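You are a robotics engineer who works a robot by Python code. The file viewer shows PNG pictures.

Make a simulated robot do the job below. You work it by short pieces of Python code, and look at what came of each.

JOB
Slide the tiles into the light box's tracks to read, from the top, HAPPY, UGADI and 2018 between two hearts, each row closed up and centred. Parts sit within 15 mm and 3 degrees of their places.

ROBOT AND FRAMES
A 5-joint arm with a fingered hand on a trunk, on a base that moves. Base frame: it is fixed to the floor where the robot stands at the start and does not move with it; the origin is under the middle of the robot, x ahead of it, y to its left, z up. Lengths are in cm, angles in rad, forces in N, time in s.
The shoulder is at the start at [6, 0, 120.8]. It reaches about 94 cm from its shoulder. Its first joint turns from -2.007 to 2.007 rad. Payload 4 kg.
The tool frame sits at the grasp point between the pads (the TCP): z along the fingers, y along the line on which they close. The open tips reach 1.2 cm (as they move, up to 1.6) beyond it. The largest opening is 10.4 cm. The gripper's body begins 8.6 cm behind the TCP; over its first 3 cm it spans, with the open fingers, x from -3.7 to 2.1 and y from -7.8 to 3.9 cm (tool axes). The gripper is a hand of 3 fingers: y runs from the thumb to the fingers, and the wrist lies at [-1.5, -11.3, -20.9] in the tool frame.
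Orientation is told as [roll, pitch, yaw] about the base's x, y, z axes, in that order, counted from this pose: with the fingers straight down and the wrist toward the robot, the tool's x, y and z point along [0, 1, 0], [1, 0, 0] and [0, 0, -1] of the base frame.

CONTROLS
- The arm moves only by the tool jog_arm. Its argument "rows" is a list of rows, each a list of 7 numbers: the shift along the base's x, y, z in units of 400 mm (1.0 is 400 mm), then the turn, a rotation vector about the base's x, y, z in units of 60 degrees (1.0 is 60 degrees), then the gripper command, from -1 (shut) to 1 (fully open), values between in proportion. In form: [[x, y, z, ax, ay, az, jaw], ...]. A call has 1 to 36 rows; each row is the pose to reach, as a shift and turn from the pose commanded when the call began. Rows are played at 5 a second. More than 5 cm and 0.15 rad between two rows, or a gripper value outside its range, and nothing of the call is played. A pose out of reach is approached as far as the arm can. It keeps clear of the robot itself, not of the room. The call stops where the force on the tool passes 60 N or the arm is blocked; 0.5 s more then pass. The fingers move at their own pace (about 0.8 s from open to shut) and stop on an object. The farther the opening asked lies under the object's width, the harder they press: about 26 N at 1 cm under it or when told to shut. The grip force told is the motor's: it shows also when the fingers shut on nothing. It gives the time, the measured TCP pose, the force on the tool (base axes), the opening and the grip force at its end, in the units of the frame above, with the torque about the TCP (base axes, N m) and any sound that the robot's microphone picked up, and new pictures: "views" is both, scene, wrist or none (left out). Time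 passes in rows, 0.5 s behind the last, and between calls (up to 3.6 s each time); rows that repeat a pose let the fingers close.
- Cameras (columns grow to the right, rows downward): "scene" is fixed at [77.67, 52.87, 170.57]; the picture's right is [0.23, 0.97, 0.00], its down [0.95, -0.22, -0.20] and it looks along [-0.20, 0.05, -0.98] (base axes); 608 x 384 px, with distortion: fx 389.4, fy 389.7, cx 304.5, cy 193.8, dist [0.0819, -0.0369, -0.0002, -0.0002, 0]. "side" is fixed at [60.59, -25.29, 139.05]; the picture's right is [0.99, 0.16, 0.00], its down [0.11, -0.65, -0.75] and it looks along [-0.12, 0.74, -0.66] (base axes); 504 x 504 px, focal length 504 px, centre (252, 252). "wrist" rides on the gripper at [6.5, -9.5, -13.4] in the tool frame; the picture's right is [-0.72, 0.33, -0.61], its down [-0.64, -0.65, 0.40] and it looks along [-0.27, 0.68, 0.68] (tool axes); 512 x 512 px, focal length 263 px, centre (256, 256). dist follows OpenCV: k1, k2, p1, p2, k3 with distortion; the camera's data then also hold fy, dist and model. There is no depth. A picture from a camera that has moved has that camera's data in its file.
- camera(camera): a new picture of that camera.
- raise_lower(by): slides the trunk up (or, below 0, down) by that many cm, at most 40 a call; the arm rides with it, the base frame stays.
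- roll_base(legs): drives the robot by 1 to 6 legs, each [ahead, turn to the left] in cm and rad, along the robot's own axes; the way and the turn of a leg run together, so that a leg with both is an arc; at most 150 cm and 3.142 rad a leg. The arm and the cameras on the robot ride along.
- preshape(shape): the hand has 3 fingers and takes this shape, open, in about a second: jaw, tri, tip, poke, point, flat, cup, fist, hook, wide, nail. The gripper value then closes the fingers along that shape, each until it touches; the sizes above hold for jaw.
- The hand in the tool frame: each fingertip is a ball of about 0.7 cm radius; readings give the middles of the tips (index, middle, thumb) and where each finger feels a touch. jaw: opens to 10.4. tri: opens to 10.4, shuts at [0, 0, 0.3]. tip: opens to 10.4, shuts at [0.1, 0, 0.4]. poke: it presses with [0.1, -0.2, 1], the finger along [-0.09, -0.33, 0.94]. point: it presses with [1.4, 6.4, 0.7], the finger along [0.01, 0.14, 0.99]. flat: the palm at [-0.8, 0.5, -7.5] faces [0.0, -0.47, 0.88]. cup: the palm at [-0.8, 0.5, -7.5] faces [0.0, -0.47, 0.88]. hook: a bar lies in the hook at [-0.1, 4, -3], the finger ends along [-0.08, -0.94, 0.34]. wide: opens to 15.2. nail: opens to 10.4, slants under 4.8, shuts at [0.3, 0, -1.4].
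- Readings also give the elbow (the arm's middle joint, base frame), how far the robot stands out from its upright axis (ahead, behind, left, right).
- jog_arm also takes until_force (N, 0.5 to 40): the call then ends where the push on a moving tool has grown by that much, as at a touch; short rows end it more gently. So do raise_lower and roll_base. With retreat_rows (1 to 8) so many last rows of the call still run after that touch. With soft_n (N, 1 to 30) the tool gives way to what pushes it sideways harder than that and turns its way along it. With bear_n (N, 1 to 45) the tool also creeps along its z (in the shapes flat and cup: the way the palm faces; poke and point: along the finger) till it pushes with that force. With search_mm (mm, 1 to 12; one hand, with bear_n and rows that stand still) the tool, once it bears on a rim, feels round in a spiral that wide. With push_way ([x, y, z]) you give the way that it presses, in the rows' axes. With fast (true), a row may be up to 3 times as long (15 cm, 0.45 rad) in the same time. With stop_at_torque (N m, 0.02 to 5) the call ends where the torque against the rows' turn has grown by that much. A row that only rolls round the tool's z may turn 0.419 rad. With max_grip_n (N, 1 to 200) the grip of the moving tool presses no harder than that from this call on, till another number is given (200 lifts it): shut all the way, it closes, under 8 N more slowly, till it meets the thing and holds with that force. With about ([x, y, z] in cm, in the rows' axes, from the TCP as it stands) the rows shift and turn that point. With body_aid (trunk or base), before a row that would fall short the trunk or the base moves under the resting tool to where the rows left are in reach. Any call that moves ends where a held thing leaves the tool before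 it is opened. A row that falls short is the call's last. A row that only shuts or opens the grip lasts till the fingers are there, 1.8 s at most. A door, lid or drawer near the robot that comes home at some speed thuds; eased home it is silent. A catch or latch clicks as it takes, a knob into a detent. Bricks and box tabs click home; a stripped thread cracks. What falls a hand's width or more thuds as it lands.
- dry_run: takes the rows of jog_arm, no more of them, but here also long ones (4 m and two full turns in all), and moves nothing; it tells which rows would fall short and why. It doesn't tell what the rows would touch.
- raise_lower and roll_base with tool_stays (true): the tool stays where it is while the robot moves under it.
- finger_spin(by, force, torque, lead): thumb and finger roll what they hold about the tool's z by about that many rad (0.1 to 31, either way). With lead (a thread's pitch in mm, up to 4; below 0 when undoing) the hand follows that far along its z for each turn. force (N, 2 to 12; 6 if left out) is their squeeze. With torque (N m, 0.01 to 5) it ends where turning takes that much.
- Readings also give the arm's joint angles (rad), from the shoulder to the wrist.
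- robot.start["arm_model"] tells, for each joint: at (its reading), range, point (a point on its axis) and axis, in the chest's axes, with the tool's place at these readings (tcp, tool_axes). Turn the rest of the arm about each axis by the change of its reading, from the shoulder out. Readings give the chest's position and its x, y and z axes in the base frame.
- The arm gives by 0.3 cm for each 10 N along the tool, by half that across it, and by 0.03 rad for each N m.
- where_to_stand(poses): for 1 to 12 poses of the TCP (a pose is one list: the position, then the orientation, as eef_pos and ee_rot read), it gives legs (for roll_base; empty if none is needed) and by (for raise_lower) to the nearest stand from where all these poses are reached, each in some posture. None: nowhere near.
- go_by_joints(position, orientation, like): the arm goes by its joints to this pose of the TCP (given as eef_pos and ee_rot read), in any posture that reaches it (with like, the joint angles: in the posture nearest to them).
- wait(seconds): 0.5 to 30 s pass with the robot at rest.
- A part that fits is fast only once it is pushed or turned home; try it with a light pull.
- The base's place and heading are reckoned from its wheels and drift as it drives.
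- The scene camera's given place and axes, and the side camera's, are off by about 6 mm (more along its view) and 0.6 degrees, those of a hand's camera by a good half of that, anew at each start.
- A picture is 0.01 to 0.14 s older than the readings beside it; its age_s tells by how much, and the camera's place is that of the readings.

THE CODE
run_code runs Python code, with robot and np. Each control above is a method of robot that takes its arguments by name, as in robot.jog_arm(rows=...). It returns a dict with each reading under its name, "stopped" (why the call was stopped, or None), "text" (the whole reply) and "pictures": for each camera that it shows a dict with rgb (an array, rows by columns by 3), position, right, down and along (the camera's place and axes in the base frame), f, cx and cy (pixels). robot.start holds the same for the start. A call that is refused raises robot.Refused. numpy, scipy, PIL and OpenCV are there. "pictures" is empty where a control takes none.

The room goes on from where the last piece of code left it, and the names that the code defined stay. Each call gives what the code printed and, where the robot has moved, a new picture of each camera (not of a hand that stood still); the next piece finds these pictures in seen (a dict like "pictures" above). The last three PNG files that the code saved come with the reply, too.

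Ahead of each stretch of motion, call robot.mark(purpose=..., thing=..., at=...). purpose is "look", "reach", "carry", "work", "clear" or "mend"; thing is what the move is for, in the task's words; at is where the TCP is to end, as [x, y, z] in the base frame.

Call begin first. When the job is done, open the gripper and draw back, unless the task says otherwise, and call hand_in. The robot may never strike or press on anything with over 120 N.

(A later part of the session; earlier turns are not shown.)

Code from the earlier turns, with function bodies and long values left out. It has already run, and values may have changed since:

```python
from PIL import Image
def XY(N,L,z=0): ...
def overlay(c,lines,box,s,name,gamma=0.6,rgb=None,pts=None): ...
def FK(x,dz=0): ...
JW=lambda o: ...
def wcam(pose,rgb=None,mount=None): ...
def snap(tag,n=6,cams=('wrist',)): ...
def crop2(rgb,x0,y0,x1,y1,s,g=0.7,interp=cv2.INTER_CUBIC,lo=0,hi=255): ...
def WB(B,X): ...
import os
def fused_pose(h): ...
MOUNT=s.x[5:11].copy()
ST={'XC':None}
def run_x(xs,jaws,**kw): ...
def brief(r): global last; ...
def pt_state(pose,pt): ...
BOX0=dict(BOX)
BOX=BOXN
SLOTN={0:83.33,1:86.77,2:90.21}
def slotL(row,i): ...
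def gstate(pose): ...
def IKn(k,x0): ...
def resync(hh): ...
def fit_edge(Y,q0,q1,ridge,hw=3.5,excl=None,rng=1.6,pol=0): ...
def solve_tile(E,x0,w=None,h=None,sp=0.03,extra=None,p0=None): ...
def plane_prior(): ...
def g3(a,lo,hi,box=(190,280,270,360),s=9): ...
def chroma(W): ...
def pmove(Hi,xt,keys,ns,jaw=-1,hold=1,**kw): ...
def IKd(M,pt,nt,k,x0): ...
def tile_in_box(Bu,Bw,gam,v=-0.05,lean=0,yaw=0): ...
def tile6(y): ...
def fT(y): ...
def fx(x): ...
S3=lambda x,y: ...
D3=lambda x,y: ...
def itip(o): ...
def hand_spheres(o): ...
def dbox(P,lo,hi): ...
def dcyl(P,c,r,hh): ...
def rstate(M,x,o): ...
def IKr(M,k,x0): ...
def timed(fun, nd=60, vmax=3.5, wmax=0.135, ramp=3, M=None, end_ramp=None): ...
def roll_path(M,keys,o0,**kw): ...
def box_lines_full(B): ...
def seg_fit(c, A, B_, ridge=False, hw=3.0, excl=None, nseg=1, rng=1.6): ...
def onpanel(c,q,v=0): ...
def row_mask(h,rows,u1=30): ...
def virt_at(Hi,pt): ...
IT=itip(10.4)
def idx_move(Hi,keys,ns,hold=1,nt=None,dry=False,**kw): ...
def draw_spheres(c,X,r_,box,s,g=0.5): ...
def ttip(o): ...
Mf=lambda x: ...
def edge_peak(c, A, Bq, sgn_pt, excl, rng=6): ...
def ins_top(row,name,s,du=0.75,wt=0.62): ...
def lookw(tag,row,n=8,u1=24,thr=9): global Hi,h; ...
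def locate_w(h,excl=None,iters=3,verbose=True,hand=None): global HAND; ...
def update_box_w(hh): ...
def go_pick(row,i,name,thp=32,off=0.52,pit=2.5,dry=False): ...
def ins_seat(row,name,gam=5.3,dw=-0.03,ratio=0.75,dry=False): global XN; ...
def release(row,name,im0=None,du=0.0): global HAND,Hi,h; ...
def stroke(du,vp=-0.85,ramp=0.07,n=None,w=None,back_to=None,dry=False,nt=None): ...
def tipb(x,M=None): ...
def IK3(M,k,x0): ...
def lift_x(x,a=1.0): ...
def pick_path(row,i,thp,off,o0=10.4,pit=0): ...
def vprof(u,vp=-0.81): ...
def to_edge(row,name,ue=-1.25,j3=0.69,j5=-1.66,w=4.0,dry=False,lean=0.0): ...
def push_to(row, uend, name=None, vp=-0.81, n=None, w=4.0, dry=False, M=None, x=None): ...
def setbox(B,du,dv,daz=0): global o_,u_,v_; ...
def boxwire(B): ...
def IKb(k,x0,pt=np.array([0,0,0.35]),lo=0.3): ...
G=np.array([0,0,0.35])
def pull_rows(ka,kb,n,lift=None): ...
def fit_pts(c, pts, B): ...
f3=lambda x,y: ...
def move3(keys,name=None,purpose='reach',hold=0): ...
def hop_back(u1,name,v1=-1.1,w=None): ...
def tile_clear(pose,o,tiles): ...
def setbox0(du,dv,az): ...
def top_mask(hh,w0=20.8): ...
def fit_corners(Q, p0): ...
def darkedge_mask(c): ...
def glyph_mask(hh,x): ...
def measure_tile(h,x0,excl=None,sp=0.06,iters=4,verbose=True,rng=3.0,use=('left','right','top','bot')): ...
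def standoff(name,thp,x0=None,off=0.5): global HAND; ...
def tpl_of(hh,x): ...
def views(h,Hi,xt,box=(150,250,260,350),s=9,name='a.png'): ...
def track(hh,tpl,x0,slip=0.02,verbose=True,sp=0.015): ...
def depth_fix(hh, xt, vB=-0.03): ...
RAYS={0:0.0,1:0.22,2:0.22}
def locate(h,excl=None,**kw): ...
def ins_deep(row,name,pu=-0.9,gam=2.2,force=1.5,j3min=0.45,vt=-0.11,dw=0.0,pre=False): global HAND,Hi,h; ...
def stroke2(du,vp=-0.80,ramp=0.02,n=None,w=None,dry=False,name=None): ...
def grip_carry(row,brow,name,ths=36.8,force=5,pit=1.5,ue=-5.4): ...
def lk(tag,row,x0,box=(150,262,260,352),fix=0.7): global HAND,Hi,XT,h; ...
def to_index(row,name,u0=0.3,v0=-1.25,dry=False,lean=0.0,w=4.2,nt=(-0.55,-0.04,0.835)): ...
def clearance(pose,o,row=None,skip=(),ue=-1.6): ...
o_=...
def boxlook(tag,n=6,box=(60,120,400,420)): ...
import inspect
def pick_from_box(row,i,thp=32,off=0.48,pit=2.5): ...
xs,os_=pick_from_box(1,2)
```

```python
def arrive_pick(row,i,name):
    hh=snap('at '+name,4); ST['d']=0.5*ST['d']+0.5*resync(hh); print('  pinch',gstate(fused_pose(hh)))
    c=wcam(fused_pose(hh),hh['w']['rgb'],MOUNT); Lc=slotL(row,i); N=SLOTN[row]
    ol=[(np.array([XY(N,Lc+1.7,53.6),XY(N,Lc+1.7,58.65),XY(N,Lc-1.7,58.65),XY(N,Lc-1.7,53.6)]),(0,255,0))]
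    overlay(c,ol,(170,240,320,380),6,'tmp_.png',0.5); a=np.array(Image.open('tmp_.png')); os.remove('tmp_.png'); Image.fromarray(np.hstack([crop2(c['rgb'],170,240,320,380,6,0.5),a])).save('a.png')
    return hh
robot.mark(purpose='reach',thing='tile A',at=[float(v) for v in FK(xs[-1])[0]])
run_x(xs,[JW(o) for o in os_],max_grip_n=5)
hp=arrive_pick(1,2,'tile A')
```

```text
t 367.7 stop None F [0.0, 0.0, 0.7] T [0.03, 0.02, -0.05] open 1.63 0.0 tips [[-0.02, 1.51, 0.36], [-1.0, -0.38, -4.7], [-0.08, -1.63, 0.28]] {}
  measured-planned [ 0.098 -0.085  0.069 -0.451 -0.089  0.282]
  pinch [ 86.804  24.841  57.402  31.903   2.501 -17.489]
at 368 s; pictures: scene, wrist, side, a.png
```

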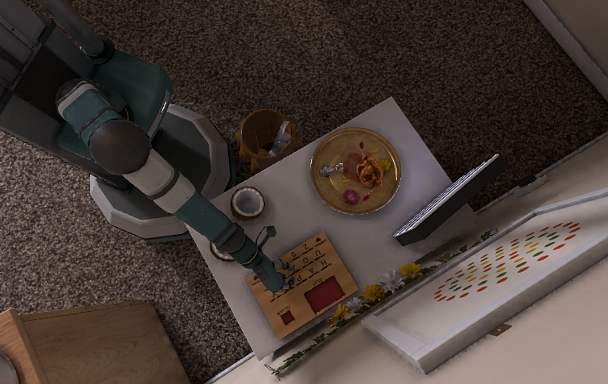

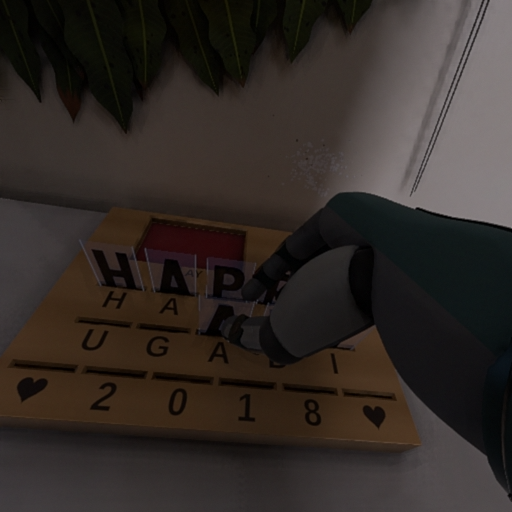

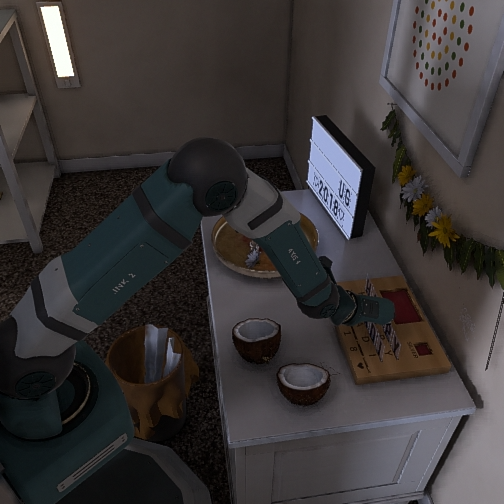

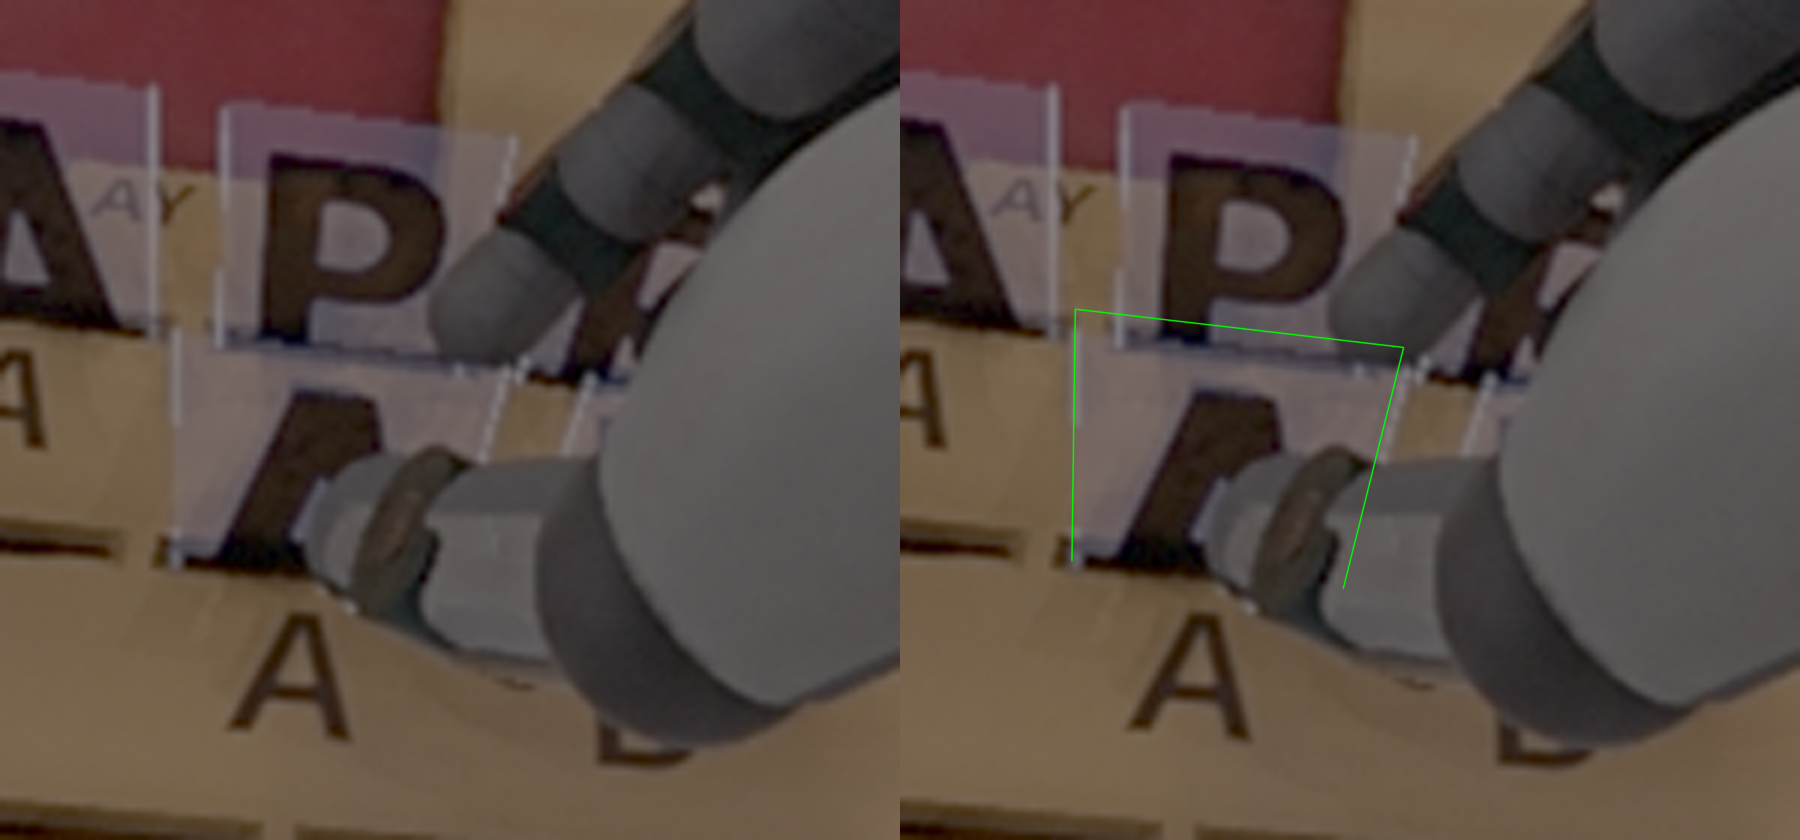

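```python
if grip_carry(1,1,'tile A'):
    hs,Hi,XT,TPL=standoff('A',32,off=0.46)
```

```text
19 rows; clearance [(1.87, 'flower', 'body'), (1.88, 'flower', 'iMCP')]
t 369.9 stop None F [0.3, -0.6, -0.2] T [0.01, -0.02, 0.02] open 0.01 4.7 tips [[0.14, 0.49, 0.41], [-0.86, -0.42, -5.42], [-0.02, -0.56, 0.35]] {'mean force': [0.01, 0.06, 0.25], 'touch': [[0.06, 0.09, 0.41], None, [0.01, 0.01, 0.37]]}
t 374.1 stop None F [-1.0, 0.0, 0.1] T [0.01, -0.01, 0.04] open 0.01 4.5 tips [[0.08, 0.61, 0.37], [-0.8, -0.17, -5.75], [0.11, -0.6, 0.34]] {'touch': [[0.16, 0.09, 0.46], None, [0.05, 0.02, 0.36]]}
locate: rms 5.6 pinch in box [-5.344 -0.917 13.936] img-fused [-0.024 -0.054  0.095] rot [ 0.05  -0.075  0.232]
  measured-planned [ 0.113 -0.038 -0.021 -0.35  -0.119  0.143]
box now: shift [0.011 0.691] az 26.6
tile: ypr [10.058 -4.221 -8.746] grip [0.517 1.236 0.096] prior 0.129 chi2 0.9 sd [0.358 0.152] 0.036 edge sd {'left': 0.13, 'right': 0.09, 'top': 0.12, 'bot': 0.09}
pinch [ -5.306  -0.718  13.754  36.882   1.555 -12.609]
  T [-2.509 -0.625 15.241]  B [-1.915 -0.615  8.628]  BR [-5.32 -0.72  8.32]  TR [-5.91 -0.73 14.94]  P [-5.288 -0.716 13.751]  gamma 5.13  yaw -1.83  pitch -0.08
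at 374 s; pictures: scene, wrist, side, a.png
```

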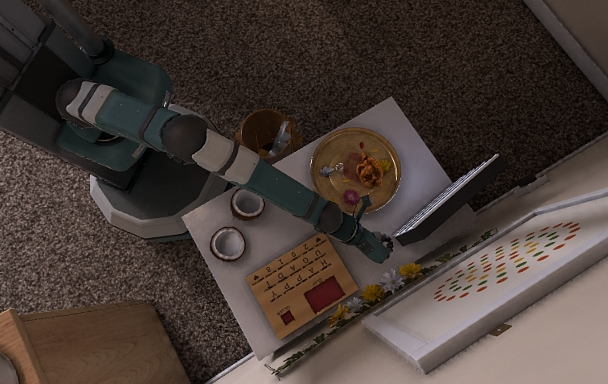

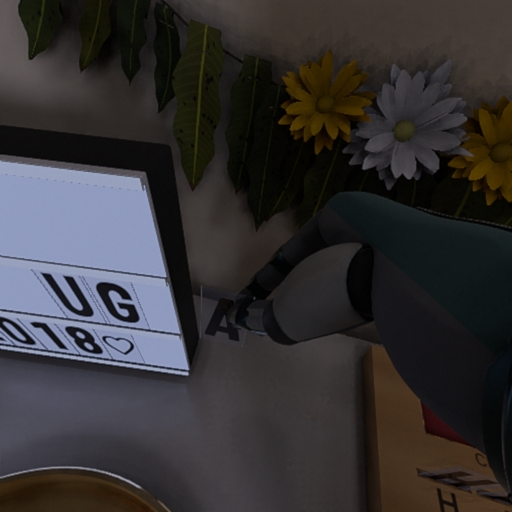

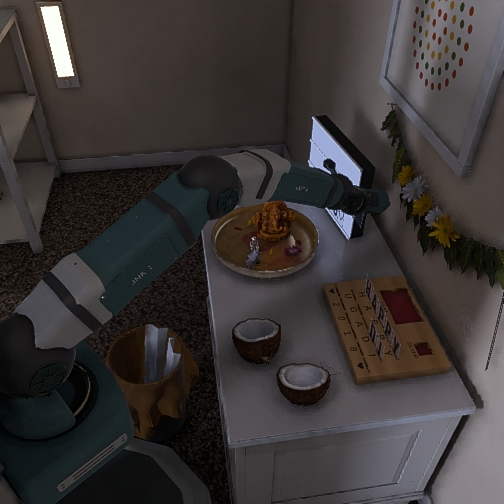

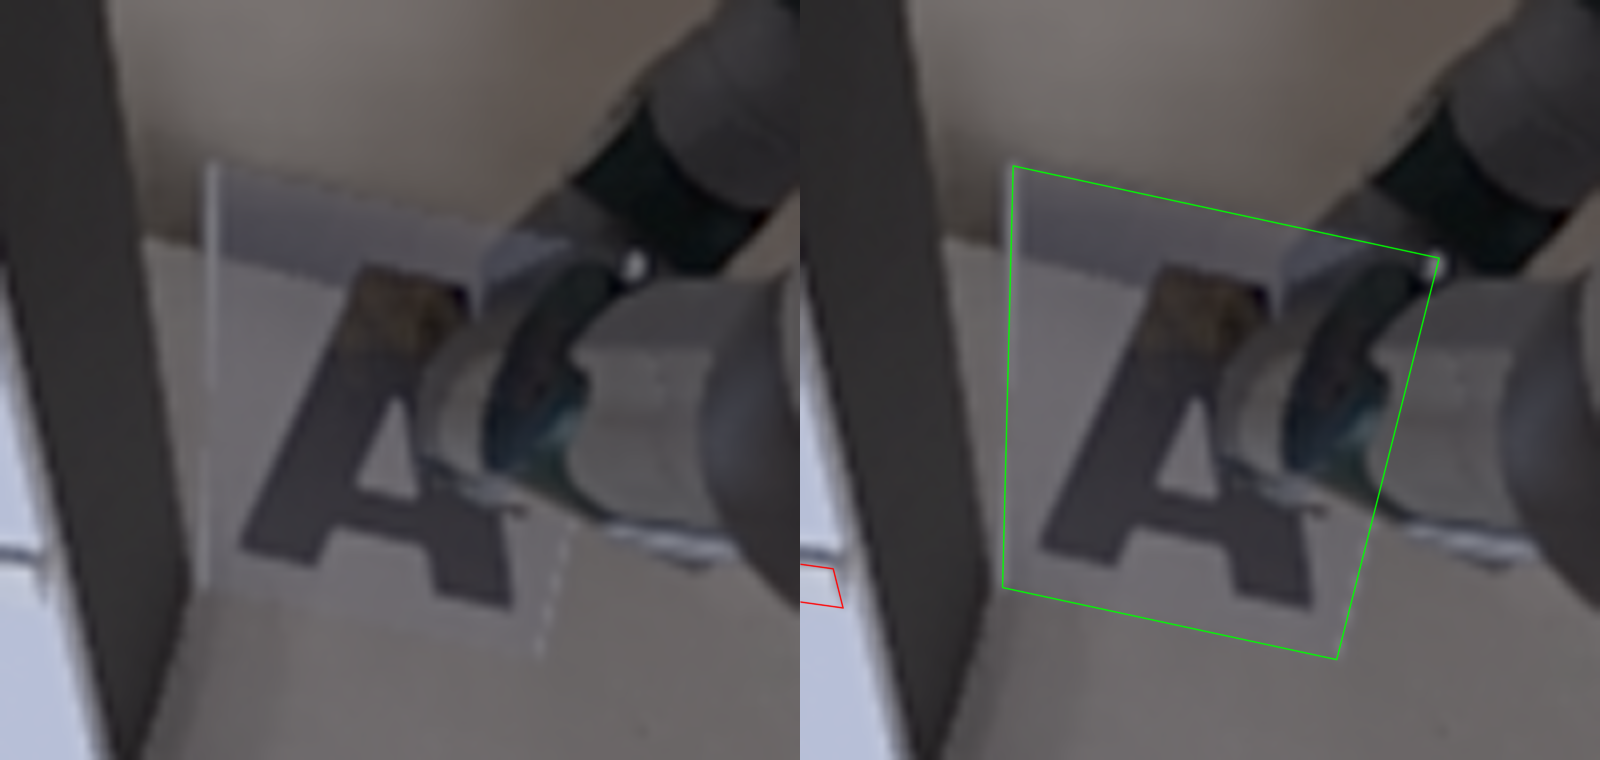

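```python
print(RAYS)
s=ins_seat(1,'A',dw=0.03)
```

```text
{0: 0.0, 1: 0.22, 2: 0.22}
natural yaw -0.5 pitch 0.4, press to B.v 0.03 hand [ 37.136   1.95  -11.369] j3 0.941769601401424
t 376.2 stop None F [-0.3, 0.4, 0.5] T [0.02, 0.02, 0.01] open 0.01 5.1 tips [[0.08, 0.61, 0.37], [-0.8, -0.17, -5.75], [0.11, -0.6, 0.34]] {'touch': [[0.17, 0.1, 0.35], None, [0.08, 0.01, 0.49]]}
planned:
  T [-0.283 -0.017 14.461]  B [0.33 0.03 7.85]  BR [-3.08 -0.    7.53]  TR [-3.69 -0.05 14.15]  P [-3.06  -0.037 12.963]  gamma 5.3  yaw -0.57  pitch 0.35
locate: rms 6.5 pinch in box [-3.124 -0.179 13.095] img-fused [ 0.034 -0.088  0.108] rot [ 0.068 -0.058 -0.006]
track: ypr [11.786 -5.171 -7.727] grip [0.516 1.234 0.095] n 111 / 145 rms px 0.18 [('left', 1, [0.3, -0.7]), ('left', 5, [-0.3, 0.3]), ('right', 0, [0.1, 0.0]), ('top', 0, [0.1, 0.2]), ('top', 5, [-0.1, -0.1]), ('bot', 0, [-0.1, 0.0]), ('bot', 5, [-0.1, -0.0])]
  deflection 0.16, ray shift for flush 0.09
  T [-0.315  0.006  7.236]  B [ 0.409 -0.042  0.636]  P [-3.066  0.05   5.692]  gamma 6.26  yaw 1.06  pitch -0.3
  natural:
  T [-0.295  0.085  7.196]  B [0.328 0.118 0.585]  P [-3.069  0.052  5.693]  gamma 5.39  yaw -0.78  pitch 0.21
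  wb0 0.591 natural 0.554 F [ 0.492 -0.089  0.5  ] hand [ 37.191   1.788 -11.592]
at 376 s; pictures: scene, wrist, side, a.png
```

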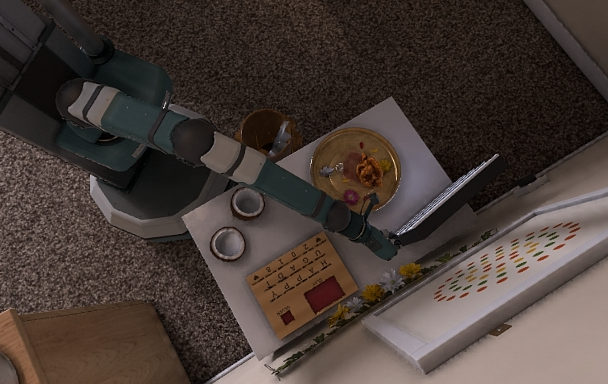

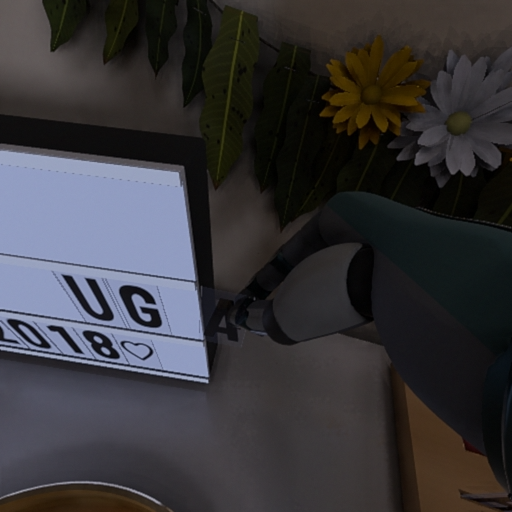

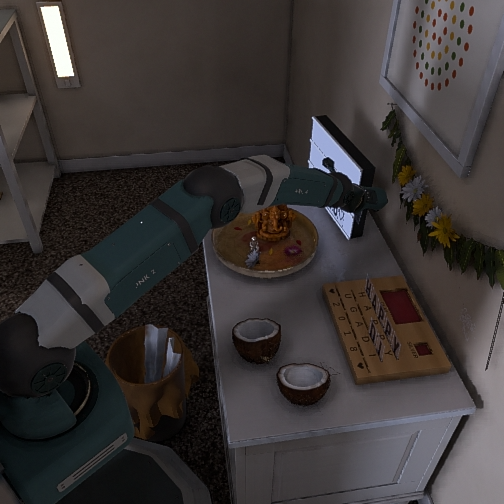

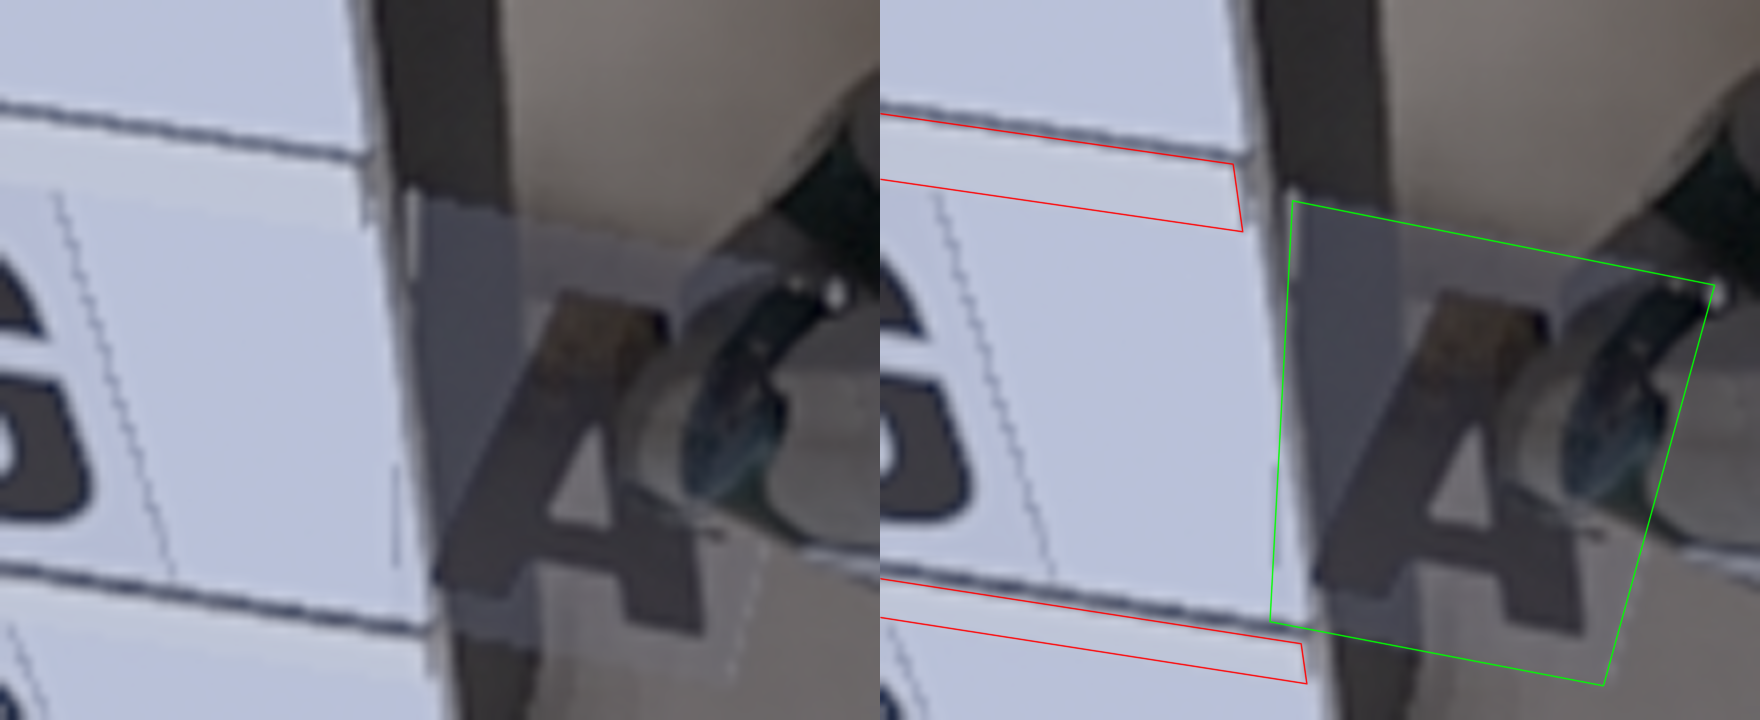

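```python
s=ins_top(1,'A',s,wt=0.65)
```

```text
t 377.5 stop None F [-0.5, -0.7, -0.2] T [0.02, -0.01, 0.0] open 0.01 5.3 tips [[0.08, 0.61, 0.37], [-0.8, -0.17, -5.75], [0.11, -0.6, 0.34]] {'touch': [[0.12, 0.15, 0.43], None, [0.12, 0.01, 0.36]]}
planned P: [ -2.316   0.052  12.961  37.191   1.788 -11.129]
locate: rms 6.3 pinch in box [-2.366 -0.145 13.268] img-fused [-0.041 -0.08   0.057] rot [ 0.06  -0.109  0.039]
track: ypr [11.94  -4.884 -9.331] grip [0.514 1.227 0.093] n 93 / 145 rms px 0.23 [('left', 1, [0.3, 0.2]), ('right', 0, [0.2, 0.2]), ('top', 0, [0.1, 0.0]), ('top', 5, [-0.0, -0.1]), ('bot', 0, [0.0, -0.1]), ('bot', 5, [-0.1, -0.0])]
  deflection 0.14, ray shift for flush -0.00
  T [ 0.474 -0.049  7.368]  B [ 0.989 -0.03   0.748]  P [-2.327  0.053  5.919]  gamma 4.45  yaw 1.94  pitch 0.32
  natural:
  T [0.45  0.046 7.413]  B [1.051 0.105 0.801]  P [-2.33   0.056  5.92 ]  gamma 5.19  yaw -0.01  pitch 0.51
  wb0 0.671 natural 0.705 F [-0.402 -0.76  -0.2  ] hand [ 37.061   2.12  -10.843]
at 378 s; pictures: scene, wrist, side, a.png
```

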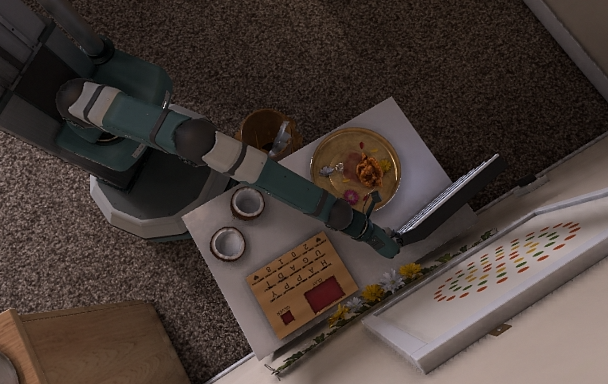

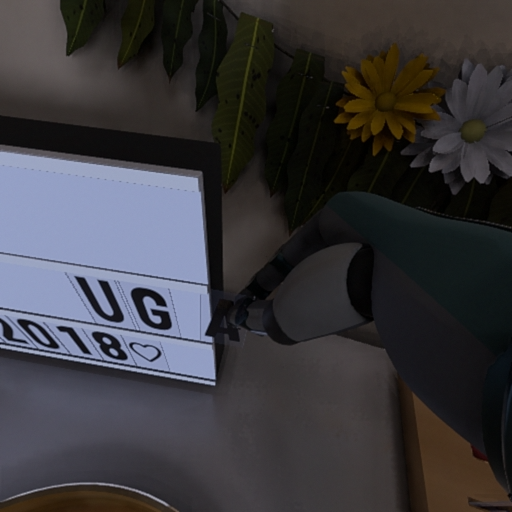

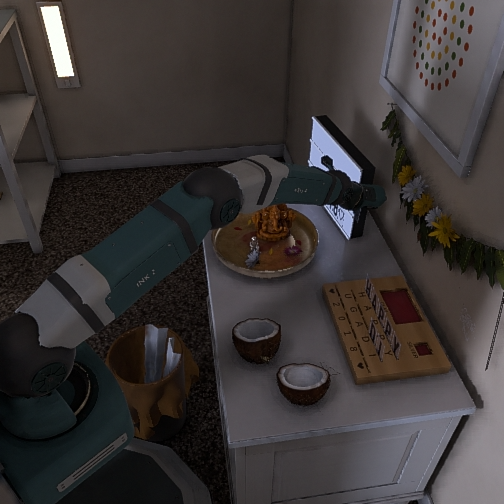

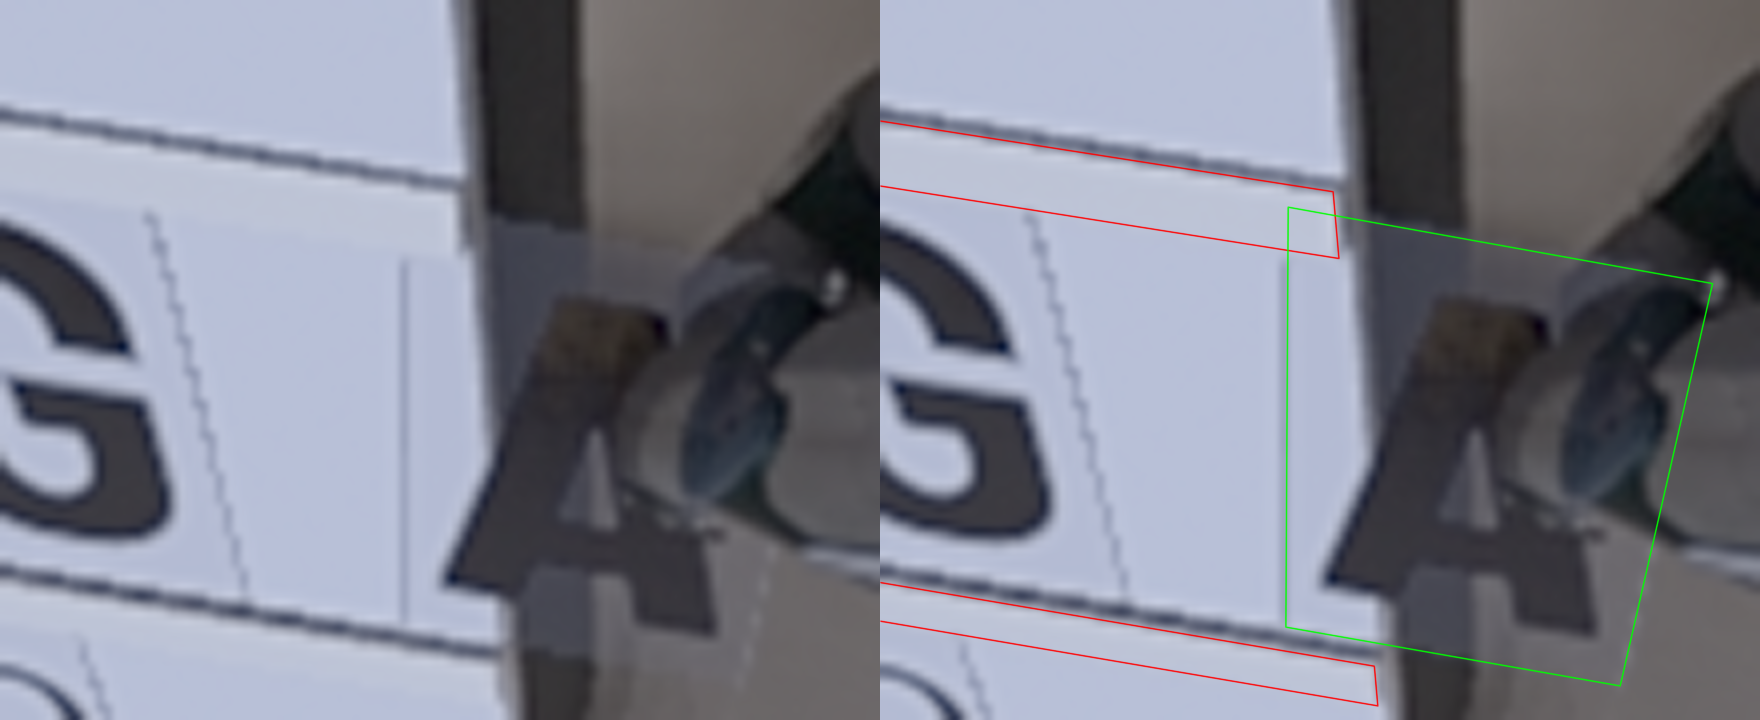

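```python
im0=ins_deep(1,'A',pu=-0.84,gam=1.0,vt=-0.13,dw=-0.03)
```

```text
pitch 2.1199859202891513 -> 2.1199859202891513 raise -0.054922436377827566
t 379.2 stop None F [0.6, -0.1, 0.0] T [0.0, 0.02, 0.01] open 0.01 1.6 tips [[0.11, 0.38, 0.37], [-0.89, -0.37, -5.04], [0.02, -0.81, 0.35]] {'touch': [[0.09, -0.13, 0.43], None, [0.08, -0.16, 0.35]]}
planned P: [-0.84  -0.13  13.201 32.866  2.12  -6.93 ]
locate: rms 6.6 pinch in box [-0.901 -0.192 13.406] img-fused [0.038 0.12  0.082] rot [ 0.04  -0.062  0.205]
P [-0.894  0.008  6.056 33.022  2.141 -6.803] index [-0.942  0.255 13.273] F [-0.358  0.492  0.   ]
at 379 s; pictures: scene, wrist, side, b.png
```

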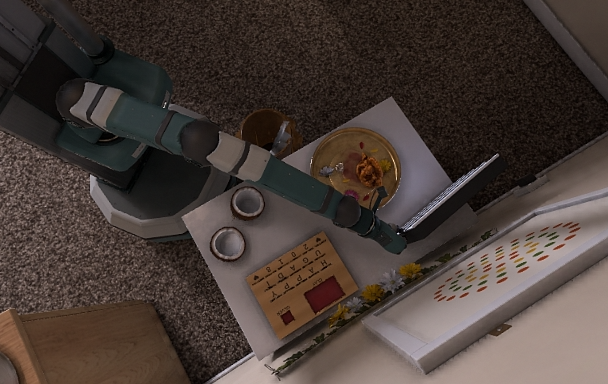

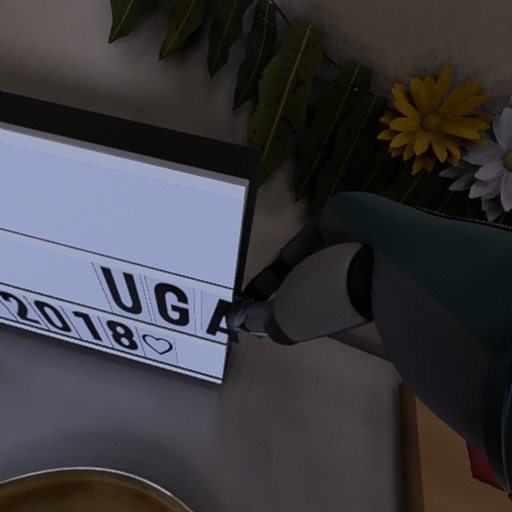

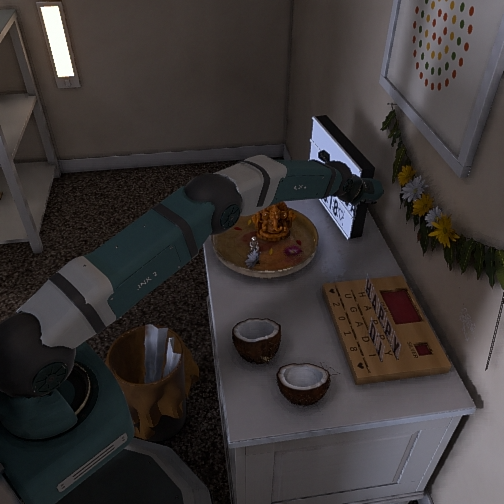

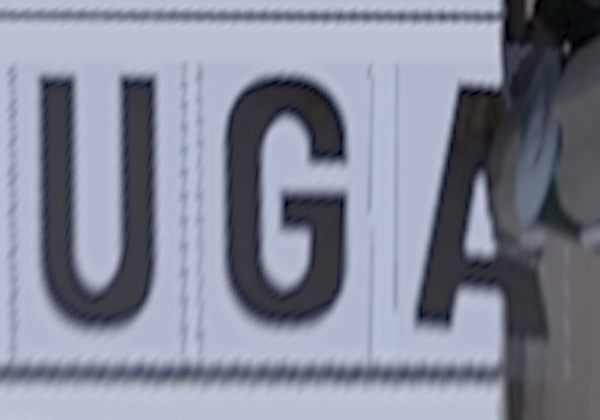

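```python
release(1,'tile A',im0,du=0.0)
```

```text
t 380.4 stop None F [0.6, -0.3, -0.2] T [0.0, -0.01, -0.01] open 0.75 0.0 tips [[0.07, 1.18, 0.44], [-0.88, -0.42, -4.73], [0.06, -1.26, 0.33]] {'mean force': [0.15, -0.15, 0.12]}
locate: rms 6.6 pinch in box [-0.876 -0.183 13.412] img-fused [0.031 0.121 0.07 ] rot [ 0.036 -0.074  0.308]
[-0.857 -0.079 13.219 33.031  2.178 -6.696]
at 380 s; pictures: scene, wrist, side, b.png
```

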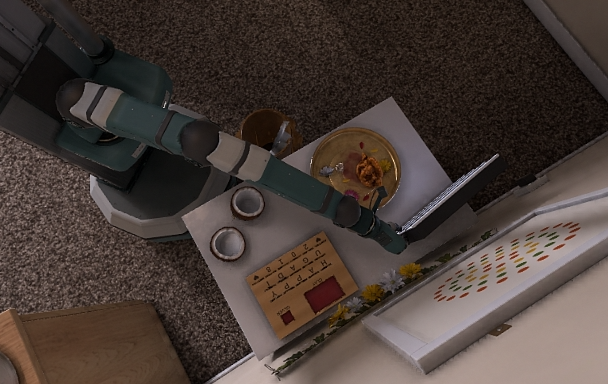

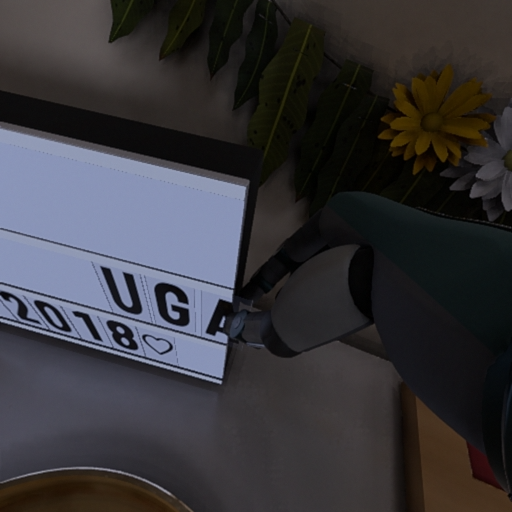

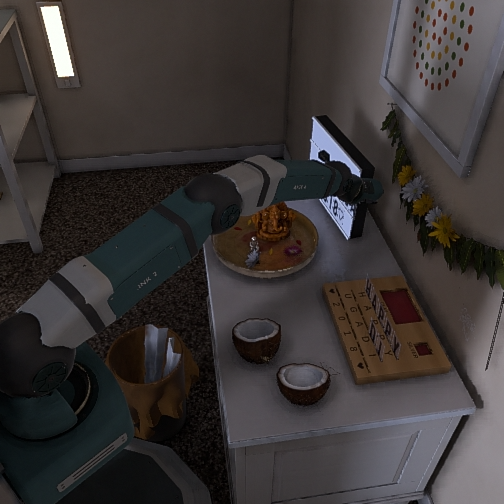

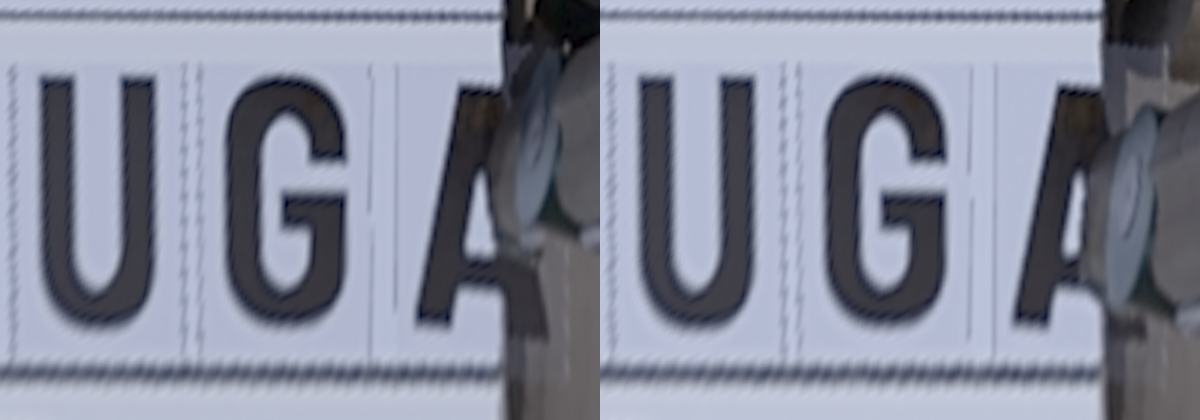

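```python
to_index(1,'tile A',u0=0.2,v0=-1.25,lean=0); h,Hi=lookw('A index',1); Hi=update_box_w(h); print(tipb(ST['XC'],virt_at(Hi,IT)), last['fingertips'], IT)
```

```text
20 rows [0.35, 0.76, 0.92, 0.96, 0.93, 0.95, 1.09, 1.26, 1.35, 1.3, 1.21, 1.12, 1.08, 1.1, 1.08, 0.91, 0.65, 0.43, 0.31, 0.27] other (2.47, 'flower', 'body') end [-0.056  1.093  0.988  0.213 -1.597]
t 384.8 stop None F [0.5, 0.1, -0.1] T [-0.01, 0.0, 0.01] open 9.9 0.0 tips [[-0.08, 5.73, 0.23], [-0.88, -0.42, -4.73], [0.03, -5.83, 0.16]] {}
locate_w: tip [ 0.292 -1.353 11.374] (edges only -1.42 ) img-fused [ 0.085  0.126 -0.105] dz -0.19 rot [ 0.18  -0.269  0.234] rms 4.9 n 16
edges [(2.07, 24.6), (2.53, 15.6), (5.85, 12.7), (6.27, 14.1), (9.65, 16.6)] F [-0.134  0.492 -0.1  ] touch None
box now: shift [-0.009  0.596] az 25.81
[ 0.292 -1.353 11.374] [[-0.08, 5.73, 0.23], [-0.88, -0.42, -4.73], [0.03, -5.83, 0.16]] [0.02  5.85  0.243]
at 385 s; pictures: scene, wrist, side, b.png
```

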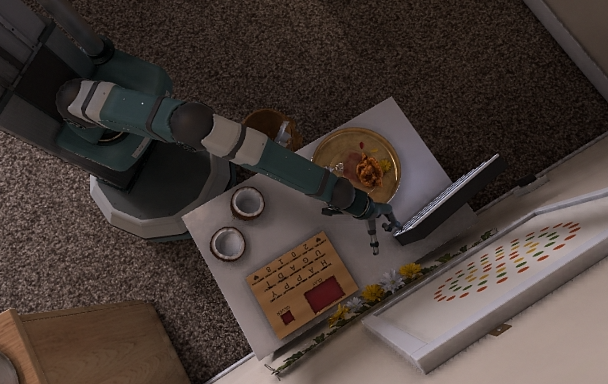

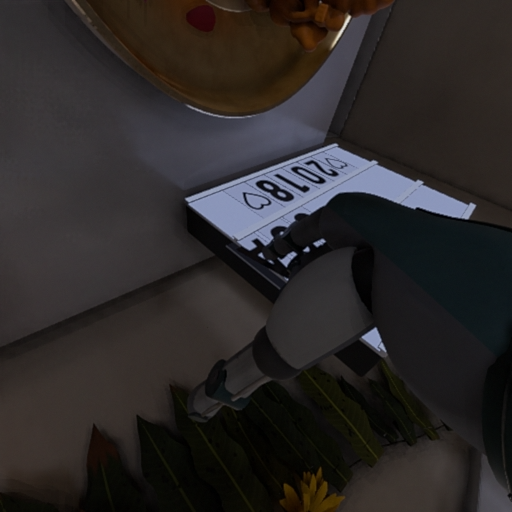

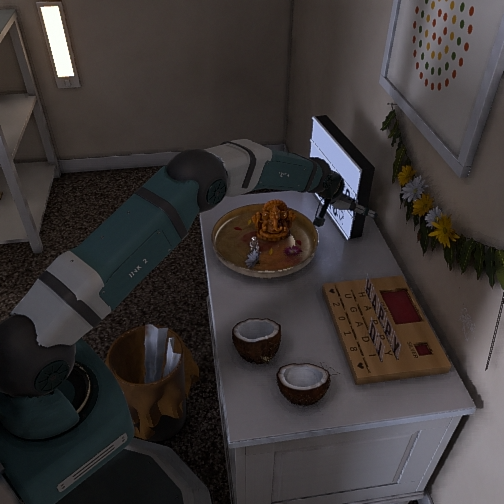

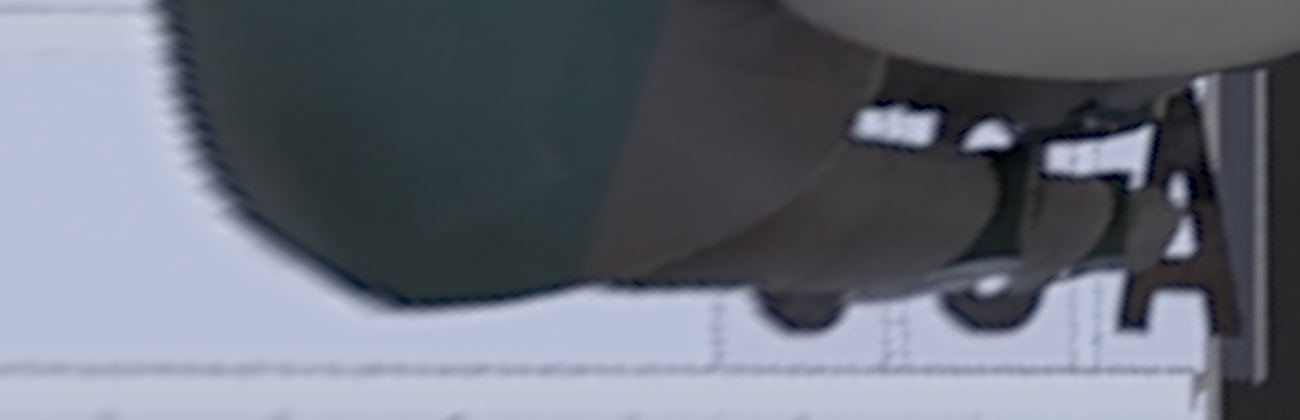

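```python
def stroke3(du,vp=-0.80,ramp=0.02,n=None,w=None,dry=False,name=None,off=0.6):
    xs=stroke2(du,vp,ramp,n,w,dry=True); M=virt_at(Hi,IT); x=xs[-1]; k=tipb(x,M)
    for f in (0.45,1.0):
        x=IK3(M,k+[0.0,-off*f,0.25*off*f],x); xs.append(x)
    if dry: return xs
    if name: robot.mark(purpose='work',thing=name,at=[float(v) for v in FK(xs[-3])[0]])
    return run_x(xs,1.0)
xs=stroke3(4.3,vp=-0.84,ramp=0.12,n=7,dry=True); M=virt_at(Hi,IT)
for x in xs: print(x,tipb(x,M))
print(tipb(lift_x(xs[-3],0.5),M),tipb(lift_x(xs[-3],1.25),M))
```

```text
10 rows, end [-0.095  1.152  0.988 -0.027 -1.597] [(1.04, 'lips', 'mPIP'), (1.27, 'panel', 'mPIP'), (4.36, 'ganesha', 'body')]
[-0.055  1.096  0.988  0.197 -1.597] [ 0.317 -1.096 11.374]
[-0.054  1.099  0.988  0.184 -1.597] [ 0.335 -0.909 11.374]
[-0.053  1.1    0.988  0.18  -1.597] [ 0.342 -0.84  11.374]
[-0.056  1.102  0.988  0.172 -1.597] [ 0.555 -0.838 11.374]
[-0.062  1.108  0.988  0.147 -1.597] [ 1.152 -0.833 11.374]
[-0.07   1.117  0.988  0.11  -1.597] [ 2.014 -0.821 11.374]
[-0.079  1.128  0.988  0.065 -1.597] [ 2.97  -0.799 11.374]
[-0.087  1.139  0.988  0.02  -1.597] [ 3.833 -0.766 11.374]
[-0.093  1.148  0.988 -0.014 -1.597] [ 4.429 -0.734 11.374]
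[-0.095  1.152  0.988 -0.027 -1.597] [ 4.642 -0.72  11.374]
[-0.097  1.145  0.988 -0.004 -1.597] [ 4.642 -0.99  11.442]
[-0.099  1.137  0.988  0.024 -1.597] [ 4.642 -1.32  11.524]
[ 4.611 -1.078 10.926] [ 4.553 -1.627 10.266]
at 385 s; pictures: none, as the robot has not moved
```

```python
def stroke3(du,vp=-0.80,ramp=0.02,n=None,w=None,dry=False,name=None,off=0.65):
    xs=stroke2(du,vp,ramp,n,w,dry=True); M=virt_at(Hi,IT); x=xs[-1]; k=tipb(x,M)
    for f in (0.4,1.0):
        x=IK3(M,k+[0.0,-off*f,-0.2*off*f],x); xs.append(x)
    if dry: return xs
    if name: robot.mark(purpose='work',thing=name,at=[float(v) for v in FK(xs[-3])[0]])
    return run_x(xs,1.0)
stroke3(4.3,vp=-0.84,ramp=0.12,n=7,name='tile A'); h,Hi=lookw('A pushed',1); Hi=update_box_w(h)
```

```text
10 rows, end [-0.095  1.152  0.988 -0.027 -1.597] [(1.04, 'lips', 'mPIP'), (1.27, 'panel', 'mPIP'), (4.36, 'ganesha', 'body')]
t 387.6 stop None F [-0.2, -1.0, 0.1] T [0.02, -0.03, -0.01] open 9.41 0.1 tips [[-0.08, 5.73, 0.23], [-0.88, -0.42, -4.73], [0.03, -5.83, 0.16]] {}
locate_w: tip [ 4.644 -1.624 11.218] (edges only -1.65 ) img-fused [ 0.105 -0.179 -0.092] dz -0.22 rot [ 0.251 -0.331 -1.346] rms 4.9 n 15
edges [(2.85, 23.8), (6.27, 34.5), (9.73, 26.9), (13.19, 15.2)] F [-0.813 -0.615  0.1  ] touch None
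box now: shift [-0.008  0.874] az 26.61
at 388 s; pictures: scene, wrist, side, b.png
```

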